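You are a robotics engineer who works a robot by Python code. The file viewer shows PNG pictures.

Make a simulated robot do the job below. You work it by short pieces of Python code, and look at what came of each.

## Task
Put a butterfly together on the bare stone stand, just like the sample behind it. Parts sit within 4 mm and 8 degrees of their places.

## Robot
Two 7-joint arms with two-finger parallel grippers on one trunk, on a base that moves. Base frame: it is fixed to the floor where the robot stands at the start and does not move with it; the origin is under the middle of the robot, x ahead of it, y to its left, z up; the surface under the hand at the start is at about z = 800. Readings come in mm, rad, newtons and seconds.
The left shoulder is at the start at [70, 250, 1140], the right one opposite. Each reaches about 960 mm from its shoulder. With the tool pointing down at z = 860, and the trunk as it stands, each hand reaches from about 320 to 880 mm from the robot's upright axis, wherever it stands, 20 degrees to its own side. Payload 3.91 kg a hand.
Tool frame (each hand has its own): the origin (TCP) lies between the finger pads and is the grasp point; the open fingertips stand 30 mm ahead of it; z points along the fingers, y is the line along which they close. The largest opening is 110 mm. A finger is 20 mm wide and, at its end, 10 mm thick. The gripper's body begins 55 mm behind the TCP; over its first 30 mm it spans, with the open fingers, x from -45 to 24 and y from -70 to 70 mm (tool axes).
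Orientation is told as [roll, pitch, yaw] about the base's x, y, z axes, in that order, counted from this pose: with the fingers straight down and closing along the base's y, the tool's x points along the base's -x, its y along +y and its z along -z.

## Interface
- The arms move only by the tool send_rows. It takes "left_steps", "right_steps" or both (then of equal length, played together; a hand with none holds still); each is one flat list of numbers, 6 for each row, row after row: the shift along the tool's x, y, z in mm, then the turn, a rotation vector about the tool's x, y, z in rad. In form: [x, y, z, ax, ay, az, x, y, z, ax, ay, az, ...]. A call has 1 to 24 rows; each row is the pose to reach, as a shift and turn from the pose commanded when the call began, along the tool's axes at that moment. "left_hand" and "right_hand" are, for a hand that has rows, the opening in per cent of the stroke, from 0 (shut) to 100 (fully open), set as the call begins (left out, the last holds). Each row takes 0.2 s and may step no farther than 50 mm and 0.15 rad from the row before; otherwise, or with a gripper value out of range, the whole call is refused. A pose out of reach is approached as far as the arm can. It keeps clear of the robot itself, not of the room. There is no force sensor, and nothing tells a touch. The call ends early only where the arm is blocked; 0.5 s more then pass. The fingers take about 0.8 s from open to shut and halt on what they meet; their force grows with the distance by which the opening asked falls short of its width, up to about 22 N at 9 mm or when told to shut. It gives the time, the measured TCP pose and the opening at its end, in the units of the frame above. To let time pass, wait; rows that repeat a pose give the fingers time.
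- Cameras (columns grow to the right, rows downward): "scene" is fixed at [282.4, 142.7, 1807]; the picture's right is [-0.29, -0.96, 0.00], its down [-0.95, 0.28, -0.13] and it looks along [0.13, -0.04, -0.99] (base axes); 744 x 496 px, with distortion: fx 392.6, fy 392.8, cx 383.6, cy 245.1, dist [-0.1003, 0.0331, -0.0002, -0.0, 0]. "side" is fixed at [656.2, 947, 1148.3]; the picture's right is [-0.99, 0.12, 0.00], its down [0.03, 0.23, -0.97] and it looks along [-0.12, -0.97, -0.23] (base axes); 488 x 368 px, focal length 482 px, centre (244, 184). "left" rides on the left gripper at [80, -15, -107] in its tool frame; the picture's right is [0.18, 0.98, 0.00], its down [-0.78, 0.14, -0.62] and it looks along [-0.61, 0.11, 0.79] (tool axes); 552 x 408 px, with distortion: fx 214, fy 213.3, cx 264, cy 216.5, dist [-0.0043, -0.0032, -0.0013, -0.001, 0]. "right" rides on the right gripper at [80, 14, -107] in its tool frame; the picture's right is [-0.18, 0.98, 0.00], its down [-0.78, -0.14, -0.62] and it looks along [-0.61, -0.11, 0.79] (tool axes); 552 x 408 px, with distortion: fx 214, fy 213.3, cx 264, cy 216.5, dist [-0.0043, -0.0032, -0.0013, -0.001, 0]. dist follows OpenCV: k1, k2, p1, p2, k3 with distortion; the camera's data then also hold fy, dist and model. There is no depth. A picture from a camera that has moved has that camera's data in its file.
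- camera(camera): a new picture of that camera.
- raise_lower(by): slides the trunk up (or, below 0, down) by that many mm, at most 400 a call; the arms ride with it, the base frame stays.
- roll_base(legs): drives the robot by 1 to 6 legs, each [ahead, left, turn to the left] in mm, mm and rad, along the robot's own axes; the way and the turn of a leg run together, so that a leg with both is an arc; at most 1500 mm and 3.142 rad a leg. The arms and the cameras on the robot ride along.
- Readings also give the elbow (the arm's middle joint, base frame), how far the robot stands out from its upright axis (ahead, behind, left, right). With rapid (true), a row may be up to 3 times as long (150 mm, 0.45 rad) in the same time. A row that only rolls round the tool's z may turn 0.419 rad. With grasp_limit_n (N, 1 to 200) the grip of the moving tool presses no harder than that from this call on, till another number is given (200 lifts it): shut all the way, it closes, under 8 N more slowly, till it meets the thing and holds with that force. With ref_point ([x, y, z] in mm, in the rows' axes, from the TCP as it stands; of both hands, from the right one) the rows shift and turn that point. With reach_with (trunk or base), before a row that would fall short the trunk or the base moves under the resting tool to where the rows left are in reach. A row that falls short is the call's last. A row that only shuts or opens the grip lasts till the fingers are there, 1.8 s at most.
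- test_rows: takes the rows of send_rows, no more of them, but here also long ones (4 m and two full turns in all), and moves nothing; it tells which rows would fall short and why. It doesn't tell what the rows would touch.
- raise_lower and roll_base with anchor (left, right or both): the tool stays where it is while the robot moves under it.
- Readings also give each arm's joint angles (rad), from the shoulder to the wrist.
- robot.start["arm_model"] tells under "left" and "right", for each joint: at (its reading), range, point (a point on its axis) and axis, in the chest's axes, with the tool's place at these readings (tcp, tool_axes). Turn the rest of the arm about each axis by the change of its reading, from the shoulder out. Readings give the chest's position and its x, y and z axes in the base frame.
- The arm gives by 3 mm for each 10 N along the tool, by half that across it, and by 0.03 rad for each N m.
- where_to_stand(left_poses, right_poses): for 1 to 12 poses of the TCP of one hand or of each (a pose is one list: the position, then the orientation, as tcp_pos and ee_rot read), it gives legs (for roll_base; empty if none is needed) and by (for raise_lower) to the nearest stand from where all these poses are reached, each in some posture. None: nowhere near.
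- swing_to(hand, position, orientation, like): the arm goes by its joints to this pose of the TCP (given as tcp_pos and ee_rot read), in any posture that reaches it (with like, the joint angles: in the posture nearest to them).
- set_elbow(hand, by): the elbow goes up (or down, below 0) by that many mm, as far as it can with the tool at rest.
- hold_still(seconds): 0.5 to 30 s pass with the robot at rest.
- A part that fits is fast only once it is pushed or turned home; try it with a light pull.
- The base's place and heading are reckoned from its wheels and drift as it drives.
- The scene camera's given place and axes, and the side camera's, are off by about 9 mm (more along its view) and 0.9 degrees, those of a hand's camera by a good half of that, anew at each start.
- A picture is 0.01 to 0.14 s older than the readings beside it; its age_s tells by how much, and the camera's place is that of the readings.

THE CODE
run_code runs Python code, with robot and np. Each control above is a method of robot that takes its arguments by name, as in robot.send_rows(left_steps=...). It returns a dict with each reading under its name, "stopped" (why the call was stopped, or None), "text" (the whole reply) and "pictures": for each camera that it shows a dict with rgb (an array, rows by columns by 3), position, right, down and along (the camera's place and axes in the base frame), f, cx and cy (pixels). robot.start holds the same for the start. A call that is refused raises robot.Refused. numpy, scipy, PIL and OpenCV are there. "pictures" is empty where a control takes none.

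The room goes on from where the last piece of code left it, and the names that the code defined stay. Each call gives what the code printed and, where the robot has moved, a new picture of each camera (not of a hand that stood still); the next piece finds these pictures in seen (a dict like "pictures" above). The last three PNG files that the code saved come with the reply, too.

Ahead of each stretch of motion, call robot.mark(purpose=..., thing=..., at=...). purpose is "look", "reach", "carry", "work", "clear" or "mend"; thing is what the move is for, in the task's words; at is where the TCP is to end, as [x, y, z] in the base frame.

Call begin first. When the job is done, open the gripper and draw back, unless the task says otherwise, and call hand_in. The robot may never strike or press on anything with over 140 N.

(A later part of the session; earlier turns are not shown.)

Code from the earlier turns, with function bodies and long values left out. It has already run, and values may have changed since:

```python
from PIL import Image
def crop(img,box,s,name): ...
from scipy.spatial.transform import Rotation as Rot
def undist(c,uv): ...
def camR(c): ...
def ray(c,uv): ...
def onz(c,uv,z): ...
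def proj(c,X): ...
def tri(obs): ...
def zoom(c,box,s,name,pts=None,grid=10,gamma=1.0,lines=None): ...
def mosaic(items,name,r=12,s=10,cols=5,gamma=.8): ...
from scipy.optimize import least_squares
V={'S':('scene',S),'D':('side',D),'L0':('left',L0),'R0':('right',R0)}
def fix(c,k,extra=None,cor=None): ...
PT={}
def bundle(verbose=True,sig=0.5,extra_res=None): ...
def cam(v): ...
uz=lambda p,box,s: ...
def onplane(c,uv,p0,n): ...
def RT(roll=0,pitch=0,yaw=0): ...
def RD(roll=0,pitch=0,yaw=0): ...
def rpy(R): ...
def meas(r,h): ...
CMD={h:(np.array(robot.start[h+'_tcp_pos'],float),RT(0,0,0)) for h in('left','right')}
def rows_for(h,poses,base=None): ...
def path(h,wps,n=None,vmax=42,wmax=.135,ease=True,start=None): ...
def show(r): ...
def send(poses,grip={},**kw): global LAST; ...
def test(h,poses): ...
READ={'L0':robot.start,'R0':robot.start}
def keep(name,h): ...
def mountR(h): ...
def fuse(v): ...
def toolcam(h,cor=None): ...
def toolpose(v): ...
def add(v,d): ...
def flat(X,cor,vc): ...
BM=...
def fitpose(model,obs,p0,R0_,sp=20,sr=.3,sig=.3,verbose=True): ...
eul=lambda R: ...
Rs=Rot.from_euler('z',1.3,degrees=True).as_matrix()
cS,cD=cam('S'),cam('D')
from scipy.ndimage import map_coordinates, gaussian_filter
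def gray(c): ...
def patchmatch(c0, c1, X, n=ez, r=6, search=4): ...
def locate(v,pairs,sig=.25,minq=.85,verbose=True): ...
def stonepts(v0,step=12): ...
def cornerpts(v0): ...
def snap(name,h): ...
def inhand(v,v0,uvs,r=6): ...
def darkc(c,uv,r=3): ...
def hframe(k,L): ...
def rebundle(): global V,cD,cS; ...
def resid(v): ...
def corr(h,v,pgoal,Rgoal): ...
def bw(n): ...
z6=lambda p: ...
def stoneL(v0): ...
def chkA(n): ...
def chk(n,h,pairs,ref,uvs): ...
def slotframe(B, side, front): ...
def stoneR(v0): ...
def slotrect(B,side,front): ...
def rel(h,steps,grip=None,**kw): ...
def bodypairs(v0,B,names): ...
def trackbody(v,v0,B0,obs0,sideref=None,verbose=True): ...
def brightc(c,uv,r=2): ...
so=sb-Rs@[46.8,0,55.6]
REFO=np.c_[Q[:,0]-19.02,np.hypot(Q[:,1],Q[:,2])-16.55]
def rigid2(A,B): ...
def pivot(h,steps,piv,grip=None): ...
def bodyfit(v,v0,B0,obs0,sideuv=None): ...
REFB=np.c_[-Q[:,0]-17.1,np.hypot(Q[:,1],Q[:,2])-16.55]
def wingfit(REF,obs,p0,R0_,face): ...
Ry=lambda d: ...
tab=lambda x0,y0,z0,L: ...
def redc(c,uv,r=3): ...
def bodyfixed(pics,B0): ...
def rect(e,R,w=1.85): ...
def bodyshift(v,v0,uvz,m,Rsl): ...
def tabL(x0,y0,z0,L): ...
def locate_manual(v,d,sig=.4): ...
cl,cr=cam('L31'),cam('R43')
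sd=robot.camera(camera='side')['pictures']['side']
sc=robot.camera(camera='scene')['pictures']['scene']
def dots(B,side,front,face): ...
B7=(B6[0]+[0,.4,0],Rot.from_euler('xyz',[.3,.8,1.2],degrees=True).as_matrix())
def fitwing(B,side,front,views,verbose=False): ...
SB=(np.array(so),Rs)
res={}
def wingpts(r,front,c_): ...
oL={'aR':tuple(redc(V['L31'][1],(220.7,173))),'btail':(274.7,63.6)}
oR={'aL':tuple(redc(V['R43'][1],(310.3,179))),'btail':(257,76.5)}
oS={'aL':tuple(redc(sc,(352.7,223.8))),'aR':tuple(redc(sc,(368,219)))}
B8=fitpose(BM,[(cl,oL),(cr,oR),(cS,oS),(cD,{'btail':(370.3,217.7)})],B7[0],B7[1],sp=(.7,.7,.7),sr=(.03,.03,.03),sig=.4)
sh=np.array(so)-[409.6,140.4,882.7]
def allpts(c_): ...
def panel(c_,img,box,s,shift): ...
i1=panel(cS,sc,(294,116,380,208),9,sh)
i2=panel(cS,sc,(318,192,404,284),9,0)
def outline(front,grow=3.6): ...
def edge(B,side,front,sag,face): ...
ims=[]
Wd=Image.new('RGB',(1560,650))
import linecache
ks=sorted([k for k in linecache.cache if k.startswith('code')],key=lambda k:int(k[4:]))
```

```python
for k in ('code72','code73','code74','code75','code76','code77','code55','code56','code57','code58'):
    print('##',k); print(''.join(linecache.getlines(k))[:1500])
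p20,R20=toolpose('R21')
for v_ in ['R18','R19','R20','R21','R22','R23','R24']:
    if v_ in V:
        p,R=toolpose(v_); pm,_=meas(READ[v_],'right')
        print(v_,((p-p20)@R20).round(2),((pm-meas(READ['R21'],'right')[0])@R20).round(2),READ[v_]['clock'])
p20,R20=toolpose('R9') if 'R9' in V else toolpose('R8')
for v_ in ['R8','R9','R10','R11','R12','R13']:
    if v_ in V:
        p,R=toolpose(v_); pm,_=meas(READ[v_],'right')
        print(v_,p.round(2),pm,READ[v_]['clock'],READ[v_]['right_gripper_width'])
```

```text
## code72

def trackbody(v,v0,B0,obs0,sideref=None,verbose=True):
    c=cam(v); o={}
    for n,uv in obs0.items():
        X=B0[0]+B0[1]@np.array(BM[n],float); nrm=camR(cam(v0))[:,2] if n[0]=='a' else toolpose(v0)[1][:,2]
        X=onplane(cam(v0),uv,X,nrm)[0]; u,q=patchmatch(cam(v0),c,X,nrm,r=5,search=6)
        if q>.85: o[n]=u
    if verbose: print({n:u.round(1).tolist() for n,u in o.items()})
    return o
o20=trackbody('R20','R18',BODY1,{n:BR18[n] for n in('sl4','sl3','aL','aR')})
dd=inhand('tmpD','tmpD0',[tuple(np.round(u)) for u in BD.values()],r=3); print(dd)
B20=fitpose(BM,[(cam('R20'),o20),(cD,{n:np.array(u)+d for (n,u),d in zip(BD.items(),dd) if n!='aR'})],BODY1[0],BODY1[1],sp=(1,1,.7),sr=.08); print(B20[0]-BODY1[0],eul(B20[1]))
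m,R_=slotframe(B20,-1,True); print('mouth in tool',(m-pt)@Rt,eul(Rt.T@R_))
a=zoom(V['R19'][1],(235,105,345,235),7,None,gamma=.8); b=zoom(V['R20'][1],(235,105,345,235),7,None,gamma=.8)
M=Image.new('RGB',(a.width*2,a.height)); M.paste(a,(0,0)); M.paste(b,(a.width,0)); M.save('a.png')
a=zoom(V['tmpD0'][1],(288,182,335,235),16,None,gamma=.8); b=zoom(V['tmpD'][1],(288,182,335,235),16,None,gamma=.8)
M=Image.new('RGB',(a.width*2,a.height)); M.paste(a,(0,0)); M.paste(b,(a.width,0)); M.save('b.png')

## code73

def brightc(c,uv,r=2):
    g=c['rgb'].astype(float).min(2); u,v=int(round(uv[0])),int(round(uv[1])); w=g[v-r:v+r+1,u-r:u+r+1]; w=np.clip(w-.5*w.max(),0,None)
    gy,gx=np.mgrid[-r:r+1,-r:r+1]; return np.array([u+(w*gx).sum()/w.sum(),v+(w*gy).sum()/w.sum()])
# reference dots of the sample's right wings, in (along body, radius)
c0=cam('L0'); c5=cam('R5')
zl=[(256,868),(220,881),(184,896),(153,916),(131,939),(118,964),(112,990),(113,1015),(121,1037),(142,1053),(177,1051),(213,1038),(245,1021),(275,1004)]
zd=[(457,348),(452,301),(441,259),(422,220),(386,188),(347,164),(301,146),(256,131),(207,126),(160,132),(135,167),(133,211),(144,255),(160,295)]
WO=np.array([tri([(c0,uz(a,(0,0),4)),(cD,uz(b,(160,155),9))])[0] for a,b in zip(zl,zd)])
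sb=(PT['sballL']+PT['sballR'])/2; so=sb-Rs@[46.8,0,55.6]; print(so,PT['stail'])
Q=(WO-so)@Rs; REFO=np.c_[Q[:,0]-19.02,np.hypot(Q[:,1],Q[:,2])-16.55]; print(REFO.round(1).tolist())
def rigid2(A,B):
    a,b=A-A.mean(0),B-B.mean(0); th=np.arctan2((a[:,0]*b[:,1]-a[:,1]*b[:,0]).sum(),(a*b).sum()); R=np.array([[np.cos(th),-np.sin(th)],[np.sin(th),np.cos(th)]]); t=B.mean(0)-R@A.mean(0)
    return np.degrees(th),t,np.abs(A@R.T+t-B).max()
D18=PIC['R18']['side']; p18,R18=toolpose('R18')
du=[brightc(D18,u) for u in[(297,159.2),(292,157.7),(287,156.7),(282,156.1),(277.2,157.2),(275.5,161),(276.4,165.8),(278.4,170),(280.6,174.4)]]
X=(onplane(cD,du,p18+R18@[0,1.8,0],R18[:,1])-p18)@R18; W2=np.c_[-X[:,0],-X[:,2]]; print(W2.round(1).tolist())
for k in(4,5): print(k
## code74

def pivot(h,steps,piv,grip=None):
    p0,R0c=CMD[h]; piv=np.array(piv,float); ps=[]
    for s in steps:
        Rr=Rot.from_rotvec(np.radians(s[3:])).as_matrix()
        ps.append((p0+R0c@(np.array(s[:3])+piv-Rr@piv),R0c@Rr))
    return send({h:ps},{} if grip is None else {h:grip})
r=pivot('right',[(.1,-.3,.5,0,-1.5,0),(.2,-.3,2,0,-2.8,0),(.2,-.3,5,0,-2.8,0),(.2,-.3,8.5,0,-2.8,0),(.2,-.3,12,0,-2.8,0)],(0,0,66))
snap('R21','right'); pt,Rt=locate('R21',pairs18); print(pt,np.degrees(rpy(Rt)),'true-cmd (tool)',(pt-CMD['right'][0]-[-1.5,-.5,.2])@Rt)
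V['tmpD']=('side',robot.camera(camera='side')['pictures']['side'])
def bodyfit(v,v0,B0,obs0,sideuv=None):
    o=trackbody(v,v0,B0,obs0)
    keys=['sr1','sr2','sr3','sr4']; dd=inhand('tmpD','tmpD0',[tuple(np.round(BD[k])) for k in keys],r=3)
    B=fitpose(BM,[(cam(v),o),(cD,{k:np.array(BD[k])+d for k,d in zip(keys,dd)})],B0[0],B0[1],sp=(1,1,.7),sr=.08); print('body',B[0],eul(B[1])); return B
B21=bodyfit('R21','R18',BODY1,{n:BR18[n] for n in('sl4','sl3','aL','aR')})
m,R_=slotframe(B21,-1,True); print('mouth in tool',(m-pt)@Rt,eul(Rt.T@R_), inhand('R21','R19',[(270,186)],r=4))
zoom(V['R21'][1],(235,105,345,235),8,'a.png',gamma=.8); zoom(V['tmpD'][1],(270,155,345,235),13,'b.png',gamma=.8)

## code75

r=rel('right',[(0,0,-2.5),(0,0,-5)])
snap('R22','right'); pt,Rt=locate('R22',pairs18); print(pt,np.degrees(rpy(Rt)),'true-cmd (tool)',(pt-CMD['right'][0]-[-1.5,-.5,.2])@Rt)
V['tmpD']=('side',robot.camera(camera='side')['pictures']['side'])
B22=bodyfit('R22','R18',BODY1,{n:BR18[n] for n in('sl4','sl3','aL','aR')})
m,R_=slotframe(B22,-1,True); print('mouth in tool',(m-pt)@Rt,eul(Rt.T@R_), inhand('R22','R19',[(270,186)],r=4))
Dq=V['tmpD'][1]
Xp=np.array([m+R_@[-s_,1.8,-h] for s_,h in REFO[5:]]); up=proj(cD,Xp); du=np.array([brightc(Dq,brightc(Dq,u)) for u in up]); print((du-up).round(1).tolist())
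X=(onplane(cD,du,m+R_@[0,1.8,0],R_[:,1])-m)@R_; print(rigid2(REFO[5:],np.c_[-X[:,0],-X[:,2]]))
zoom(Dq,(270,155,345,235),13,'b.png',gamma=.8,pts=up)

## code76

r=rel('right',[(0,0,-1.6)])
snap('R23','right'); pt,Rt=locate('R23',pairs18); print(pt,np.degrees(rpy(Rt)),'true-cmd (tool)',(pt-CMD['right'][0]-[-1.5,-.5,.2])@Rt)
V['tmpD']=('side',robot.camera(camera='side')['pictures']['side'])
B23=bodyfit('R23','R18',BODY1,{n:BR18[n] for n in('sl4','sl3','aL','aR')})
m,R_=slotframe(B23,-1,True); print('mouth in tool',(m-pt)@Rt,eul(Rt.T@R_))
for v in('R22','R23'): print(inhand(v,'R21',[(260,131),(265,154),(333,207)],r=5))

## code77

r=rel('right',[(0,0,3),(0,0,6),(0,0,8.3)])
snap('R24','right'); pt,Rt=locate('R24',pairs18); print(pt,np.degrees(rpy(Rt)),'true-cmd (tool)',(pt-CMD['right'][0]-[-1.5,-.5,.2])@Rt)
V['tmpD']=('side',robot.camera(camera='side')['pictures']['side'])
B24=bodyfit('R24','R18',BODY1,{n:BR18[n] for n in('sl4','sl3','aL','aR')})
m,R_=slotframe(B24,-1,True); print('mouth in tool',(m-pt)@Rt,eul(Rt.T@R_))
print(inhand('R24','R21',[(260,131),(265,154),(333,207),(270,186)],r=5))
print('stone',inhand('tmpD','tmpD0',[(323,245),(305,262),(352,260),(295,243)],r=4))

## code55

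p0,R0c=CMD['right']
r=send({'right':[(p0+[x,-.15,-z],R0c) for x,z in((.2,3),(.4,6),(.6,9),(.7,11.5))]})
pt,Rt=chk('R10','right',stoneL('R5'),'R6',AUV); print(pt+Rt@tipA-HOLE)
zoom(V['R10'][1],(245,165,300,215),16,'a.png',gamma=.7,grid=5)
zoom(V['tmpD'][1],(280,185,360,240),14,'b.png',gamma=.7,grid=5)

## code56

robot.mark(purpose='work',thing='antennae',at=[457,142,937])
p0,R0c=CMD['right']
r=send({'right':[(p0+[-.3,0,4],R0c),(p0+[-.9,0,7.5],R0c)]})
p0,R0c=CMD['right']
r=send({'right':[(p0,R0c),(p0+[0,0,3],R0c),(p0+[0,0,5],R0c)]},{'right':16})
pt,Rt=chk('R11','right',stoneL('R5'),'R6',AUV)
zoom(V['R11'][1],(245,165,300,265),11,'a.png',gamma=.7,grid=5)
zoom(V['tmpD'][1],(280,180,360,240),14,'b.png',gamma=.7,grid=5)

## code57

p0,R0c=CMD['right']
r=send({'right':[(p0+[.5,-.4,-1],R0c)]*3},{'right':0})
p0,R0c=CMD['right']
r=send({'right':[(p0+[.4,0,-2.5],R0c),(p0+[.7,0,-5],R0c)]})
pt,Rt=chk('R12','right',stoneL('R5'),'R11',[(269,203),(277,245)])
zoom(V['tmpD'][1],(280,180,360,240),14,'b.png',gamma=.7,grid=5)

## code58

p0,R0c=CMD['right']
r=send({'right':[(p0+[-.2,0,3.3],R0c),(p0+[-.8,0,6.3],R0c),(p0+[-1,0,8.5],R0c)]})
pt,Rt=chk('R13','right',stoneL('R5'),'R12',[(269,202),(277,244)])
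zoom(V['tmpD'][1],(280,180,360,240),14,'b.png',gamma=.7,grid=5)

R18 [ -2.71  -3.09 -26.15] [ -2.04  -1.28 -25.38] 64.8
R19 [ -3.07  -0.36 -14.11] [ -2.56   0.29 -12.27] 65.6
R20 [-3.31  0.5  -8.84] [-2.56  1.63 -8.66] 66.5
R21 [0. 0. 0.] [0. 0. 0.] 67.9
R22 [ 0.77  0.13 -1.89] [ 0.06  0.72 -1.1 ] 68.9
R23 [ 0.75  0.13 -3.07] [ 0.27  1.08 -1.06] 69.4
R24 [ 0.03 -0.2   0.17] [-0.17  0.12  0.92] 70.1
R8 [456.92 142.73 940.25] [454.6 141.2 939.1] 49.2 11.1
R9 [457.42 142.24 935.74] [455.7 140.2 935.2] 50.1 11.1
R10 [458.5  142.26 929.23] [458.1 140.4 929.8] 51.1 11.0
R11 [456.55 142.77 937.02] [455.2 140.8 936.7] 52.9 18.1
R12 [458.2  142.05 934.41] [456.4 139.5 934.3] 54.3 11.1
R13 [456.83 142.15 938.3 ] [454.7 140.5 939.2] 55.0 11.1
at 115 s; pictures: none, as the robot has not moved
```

```python
print({k:np.round(v,1).tolist() for k,v in PT.items()})
def rimcentre(img,uv,w=3.2):
    # centre of the pale rim across the picture's columns
    us=uv[0]+np.arange(-w-1.5,w+1.51,.25); out=[]
    g=np.stack([map_coordinates(img['rgb'][:,:,k].astype(float),[np.full_like(us,uv[1]),us],order=1) for k in range(3)],1)
    return us,g
for nm,c_,img,side in(('L31',cl,V['L31'][1],1),('R43',cr,V['R43'][1],-1)):
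    for fr in(True,False):
        for sag in(2,3,4):
            U=proj(c_,edge(B8,side,fr,sag,0))[[3,5,7] if fr else [4,6,8]]; print(nm,fr,sag,U.round(1).tolist())
i1=zoom(cl,(250,88,286,160),12,None,gamma=.8,grid=4); i2=zoom(cl,(250,160,286,232),12,None,gamma=.8,grid=4)
i3=zoom(cr,(252,100,288,172),12,None,gamma=.8,grid=4); i4=zoom(cr,(258,168,294,240),12,None,gamma=.8,grid=4)
Wd=Image.new('RGB',(432*4,864))
for i,im in enumerate([i1,i2,i3,i4]): Wd.paste(im,(432*i,0))
Wd.save('a.png')
```

```text
{'matFL': [666.6, 465.2, 806.8], 'matNL': [328.2, 457.3, 806.9], 'matFR': [681.8, -173.3, 806.7], 'brFR': [469.8, 82.8, 815.9], 'brFL': [467.2, 200.0, 815.5], 'brNL': [350.1, 196.8, 815.7], 'stFL': [457.2, 190.3, 828.8], 'stFR': [461.0, 91.8, 829.4], 'stNL': [358.9, 188.3, 828.9], 'stNR': [361.5, 89.4, 829.1], 'post': [410.1, 140.0, 880.6], 'stail': [518.2, 142.5, 884.2], 'sballR': [651.6, 127.3, 938.6], 'sballL': [650.7, 163.3, 938.1], 'ballR': [398.3, 1.5, 861.6], 'ballL': [397.6, 37.5, 861.4], 'hOL_NL': [380.8, 368.5, 819.3], 'hOL_NR': [381.7, 331.3, 819.1], 'hOL_FL': [398.4, 369.1, 819.2], 'hOL_FR': [399.4, 331.9, 819.2], 'hBL_NR': [471.3, 341.4, 819.0], 'hBL_NL': [470.1, 374.1, 819.4], 'hBL_FR': [489.2, 342.0, 819.3], 'hOR_NL': [480.7, -59.0, 819.3], 'hOR_NR': [481.4, -96.0, 819.5], 'hOR_FL': [498.8, -58.6, 819.5], 'ssFR': [655.9, 98.4, 828.9], 'ssNR': [555.7, 92.3, 828.0], 'ssNL': [555.0, 196.5, 827.5], 'speck1': [730.3, 153.6, 798.8], 'ssFL': [652.8, 196.1, 829.1], 'btail': [874.9, 237.6, 815.7], 'bhole': [741.2, 235.1, 828.3], 'sl1': [757.6, 246.5, 828.3], 'sl2': [779.9, 247.0, 828.2], 'sl3': [795.7, 247.2, 828.2], 'sl4': [814.1, 247.7, 828.2], 'sr1': [757.9, 224.4, 828.3], 'sr2': [780.4, 224.8, 828.3], 'sr3': [796.2, 225.1, 828.4], 'sr4': [814.7, 225.3, 828.4], 'brNR':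 [353.0, 80.1, 815.6], 'hBR_NR': [391.3, -90.5, 819.2], 'hBR_NL': [390.7, -57.3, 819.5], 'hAN_NR': [387.6, 8.2, 819.1], 'hAN_NL': [387.3, 30.9, 819.1], 'hAN_FL': [407.8, 31.5, 819.3]}
L31 True 2 [[263.9, 175.2], [262.0, 194.8], [259.3, 214.0]]
L31 True 3 [[265.1, 175.4], [263.5, 195.0], [260.9, 214.1]]
L31 True 4 [[266.3, 175.5], [265.0, 195.2], [262.5, 214.3]]
L31 False 2 [[269.0, 150.7], [272.6, 134.5], [275.5, 114.9]]
L31 False 3 [[270.2, 150.9], [274.0, 134.7], [276.9, 115.2]]
L31 False 4 [[271.4, 151.0], [275.3, 134.9], [278.2, 115.4]]
R43 True 2 [[271.9, 184.7], [274.4, 203.5], [277.3, 221.6]]
R43 True 3 [[270.7, 184.8], [273.0, 203.7], [275.8, 221.8]]
R43 True 4 [[269.5, 185.0], [271.6, 203.9], [274.3, 222.0]]
R43 False 2 [[266.9, 161.9], [263.7, 147.2], [260.6, 129.0]]
R43 False 3 [[265.7, 162.1], [262.4, 147.5], [259.4, 129.2]]
R43 False 4 [[264.5, 162.3], [261.1, 147.7], [258.1, 129.5]]
at 115 s; pictures: a.png
```

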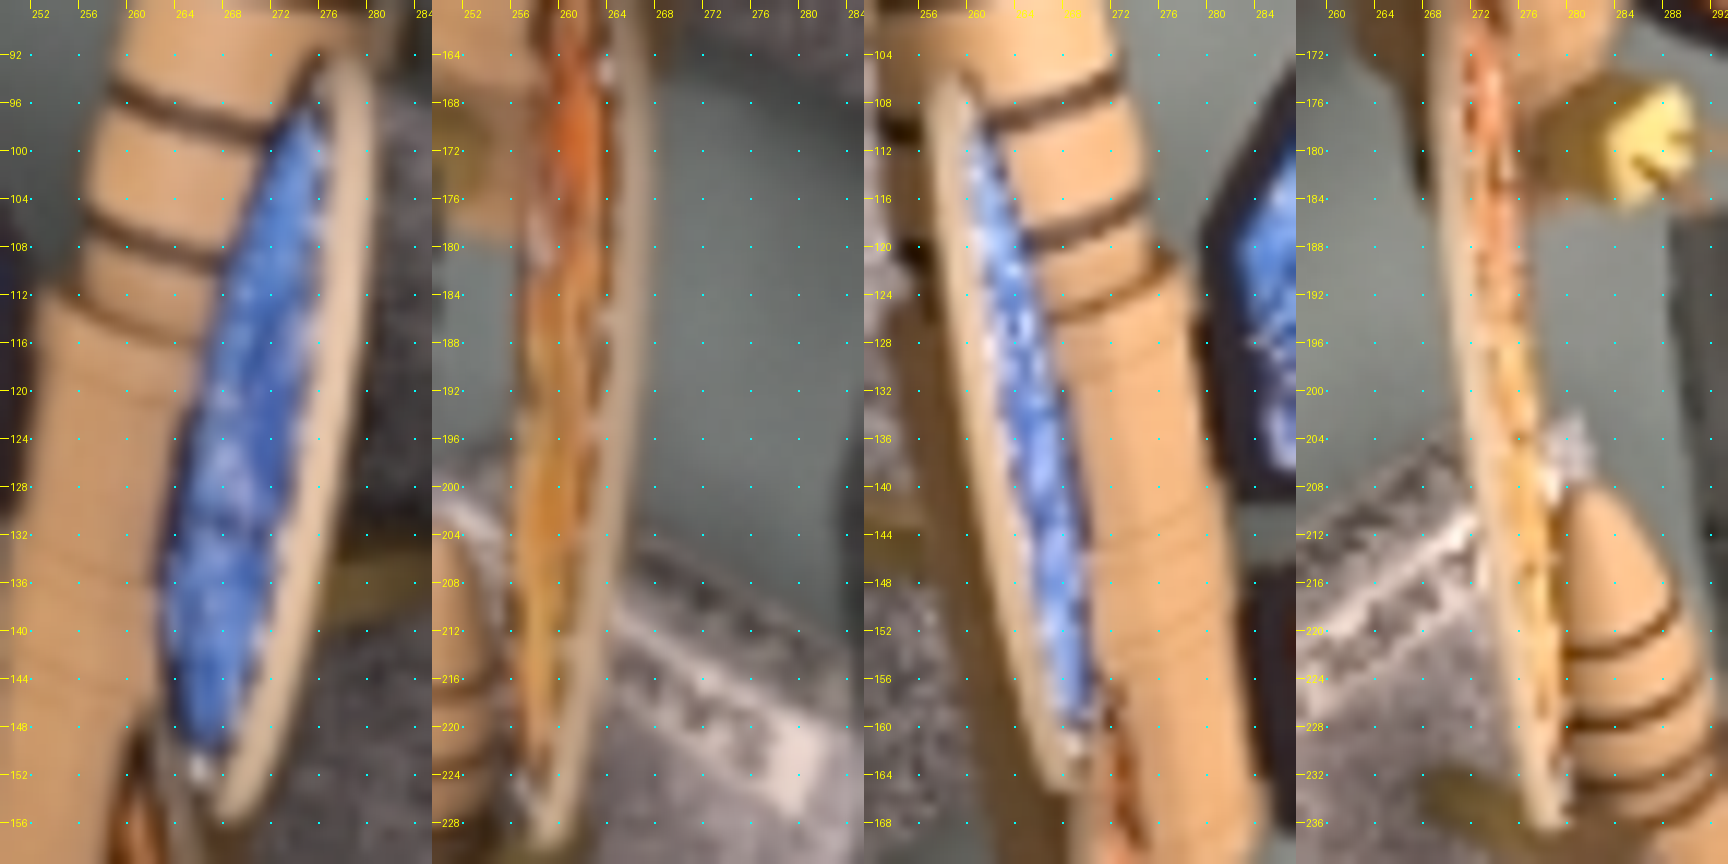

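```python
BI=(np.array([410.1,140.0,882.75]),Rs)
rims={(1,False):(cl,[(277.6,115.3),(274.5,134.8),(270.5,151)],[8,6,4]),(1,True):(cl,[(266.2,175.4),(264.9,195),(262.5,214.2)],[3,5,7]),
      (-1,False):(cr,[(260.1,129.1),(263.3,147.3)],[8,6]),(-1,True):(cr,[(270.6,184.8),(272.7,203.7),(275.5,221.8)],[3,5,7])}
for (side,front),(ce,uv,idx) in rims.items():
    REF=np.array(REFO if front else REFB)[:,:2]; sg=-1 if front else 1
    _,m_,R0_=dots(BI,side,front,0)
    cf,img=(cr,V['R43'][1]) if side==1 else (cl,V['L31'][1])
    b=res[side,front][0]; face=-1.5*side
    Mx=np.array([[sg*s,face,-h] for s,h in REF])[:13]
    O=np.array([brightc(img,brightc(img,u,2),2) for u in proj(cf,Mx@b[1].T+b[0])])
    Me=np.array([[sg*s,0,-h] for s,h in outline(front)])[idx]
    def f_(x):
        Rr=R0_@Rot.from_rotvec(x[3:]).as_matrix(); pp=m_+R0_@x[:3]
        return np.r_[((proj(cf,Mx@Rr.T+pp)-O)/.3).ravel(),(proj(ce,Me@Rr.T+pp)[:,0]-np.array(uv)[:,0])/.3,(x[1]-.3*side)/.3,x[5]/.03]
    s=least_squares(f_,np.zeros(6),loss='soft_l1'); x=s.x; Rr=Rot.from_rotvec(x[3:]).as_matrix()
    out=[]
    for q_ in([0,0,5],[sg*15,0,-(50 if front else 38)]):
        q_=np.array(q_,float); d=x[:3]+Rr@q_-q_; out.append((d.round(1).tolist(),round(np.linalg.norm(d),1)))
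    print('left ' if side==1 else 'right','orange' if front else 'blue  ','rms',round(np.sqrt(np.mean(s.fun[:26]**2))*.3,2),'rot',np.degrees(x[3:]).round(1),round(np.degrees(np.linalg.norm(x[3:])),1),'tab',out[0],'centre',out[1])
print('body',B8[0]-BI[0],np.degrees(Rot.from_matrix(Rs.T@B8[1]).as_rotvec()))
for k,(c1,o1) in{'aL':(cr,oR),'aR':(cl,oL)}.items():
    X=tri([(c1,o1[k]),(cS,oS[k])])[0]; print(k,(X-BI[0]-Rs@np.array(BM[k])).round(1))
```

```text
left  blue   rms 0.35 rot [ 2.4  0.6 -1.2] 2.8 tab ([0.9, 0.1, 0.2], np.float64(0.9)) centre ([0.4, 1.6, 0.1], np.float64(1.6))
left  orange rms 0.4 rot [ 3.3  1.5 -0.6] 3.7 tab ([1.6, 0.0, -0.0], np.float64(1.6)) centre ([0.2, 3.4, 0.5], np.float64(3.4))
right blue   rms 0.25 rot [-2.9  0.8  1.8] 3.5 tab ([0.8, -0.0, 0.0], np.float64(0.8)) centre ([0.2, -1.8, -0.1], np.float64(1.8))
right orange rms 0.19 rot [-3.9  2.9  0.5] 4.9 tab ([1.2, 0.0, -0.4], np.float64(1.3)) centre ([-1.5, -3.8, 0.6], np.float64(4.1))
body [-0.01   0.053 -0.006] [0.512 1.012 0.186]
aL [ 0.2 -0.5 -0.7]
aR [ 0.4 -0.4 -1.2]
at 115 s; pictures: none, as the robot has not moved
```

```python
pl0,Rl0=CMD['left']; pr0,Rr0=CMD['right']
pL=[(pl0+Rl0@[0,0,-d],Rl0) for d in (12,30,45,52)]
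pR=[(pr0+Rr0@[0,0,-d],Rr0) for d in (14,36,56,65)]
t=robot.test_rows(left_steps=rows_for('left',pL),right_steps=rows_for('right',pR)); print(t['text'])
if 'every row' in t['text']:
    robot.mark(purpose='clear',thing='butterfly',at=pR[-1][0].round(0).tolist())
    send({'left':pL,'right':pR},{'left':100,'right':100})
```

```text
every row is in reach
left [ 392.8  298.1 1069.3] [-40.51   0.92   0.97] w 109.9 meas-cmd [-0.2 -1.2  1.3] [ 0.22  0.07 -0.11] q [1.335, 1.525, -1.094, 2.244, 2.244, -1.29, 0.728]
right [ 398.5  -38.  1072.7] [43.43  1.15  0.8 ] w 109.8 meas-cmd [-0.8 -0.6  0.3] [ 0.    0.31 -0.15] q [1.515, 0.819, -1.274, 2.314, -1.346, 1.028, -1.656]
stopped None t 116.9 chest [3.5, 1.4, 1140.5]
at 117 s; pictures: scene, right, left, side
```

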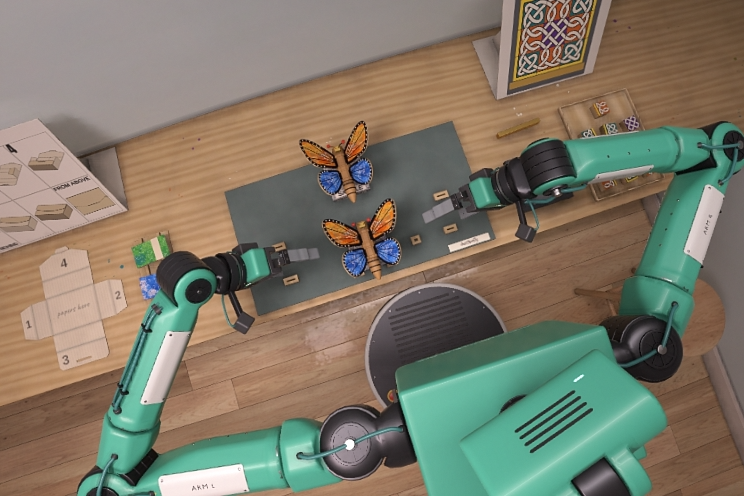

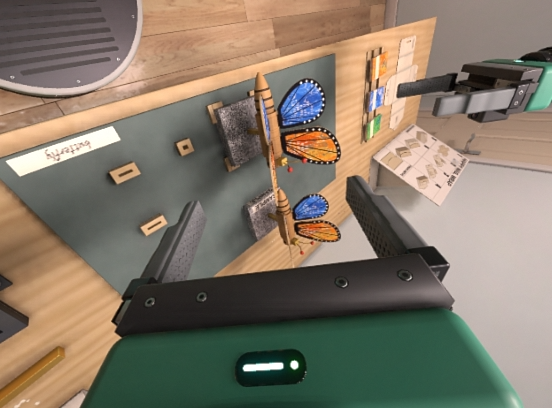

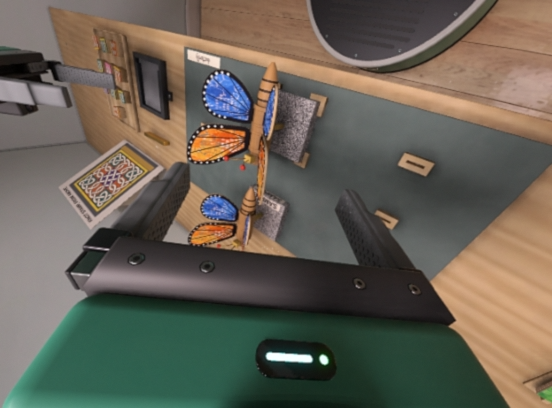

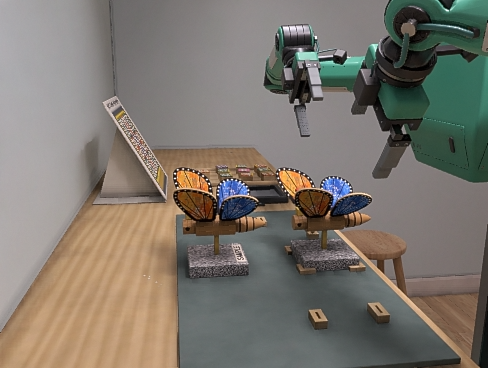

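```python
a=Image.fromarray(robot.start['pictures']['scene']['rgb']); b=Image.fromarray(seen['scene']['rgb'])
Wd=Image.new('RGB',(1488,496));Wd.paste(a,(0,0));Wd.paste(b,(744,0));Wd.save('a.png')
V['d0']=('side',sd);V['d1']=('side',seen['side'])
print('shift since release (px)',inhand('d1','d0',[(284,169),(279,175),(333,177),(350,186),(308,189),(365,195),(299,225),(354,218),(305,262)],r=4))
i1=zoom(seen['right'],(200,65,350,255),5,None,gamma=.85,grid=0); i2=zoom(seen['left'],(180,55,330,245),5,None,gamma=.85,grid=0)
Wd=Image.new('RGB',(1500,950));Wd.paste(i1,(0,0));Wd.paste(i2,(750,0));Wd.save('b.png')
```

```text
shift since release (px) [[-0.0, 0.0], [-0.03, 0.0], [0.01, 0.0], [-0.0, -0.0], [0.01, 0.0], [0.01, 0.0], [-0.03, -0.02], [-0.01, -0.02], [0.22, 0.0]]
at 117 s; pictures: a.png, b.png
```

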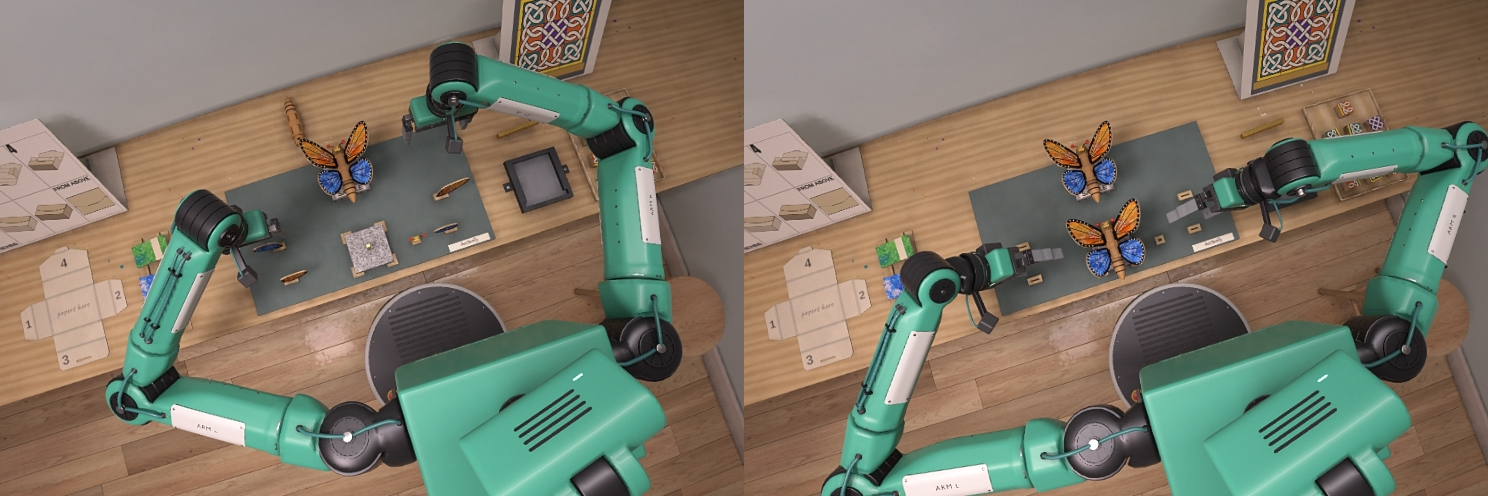

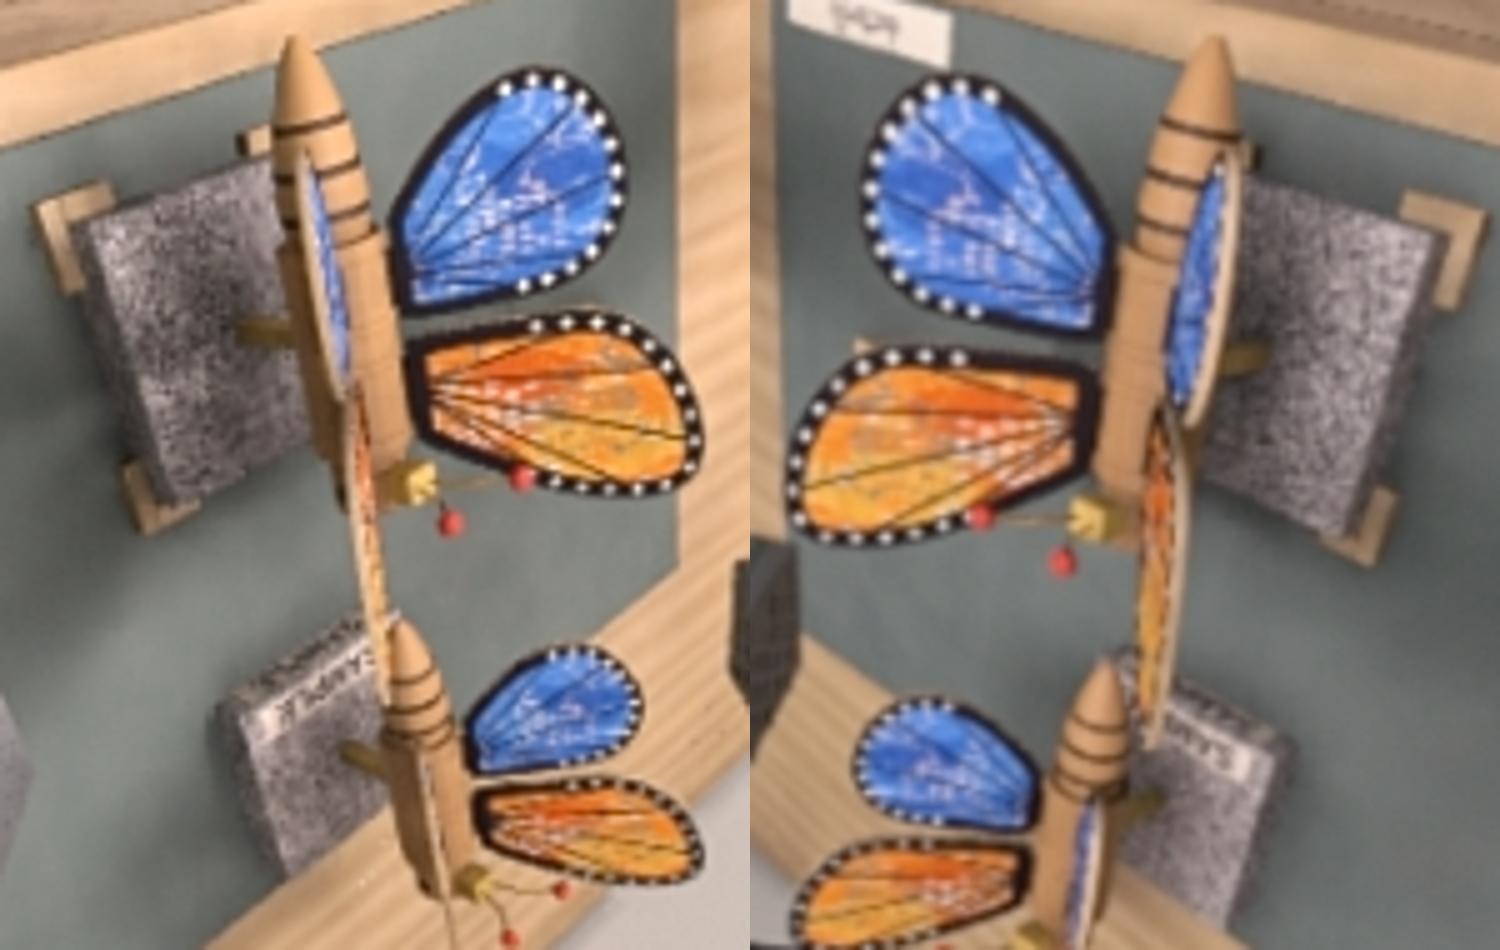

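Request:
hand_in()

```text
Handed in.
```

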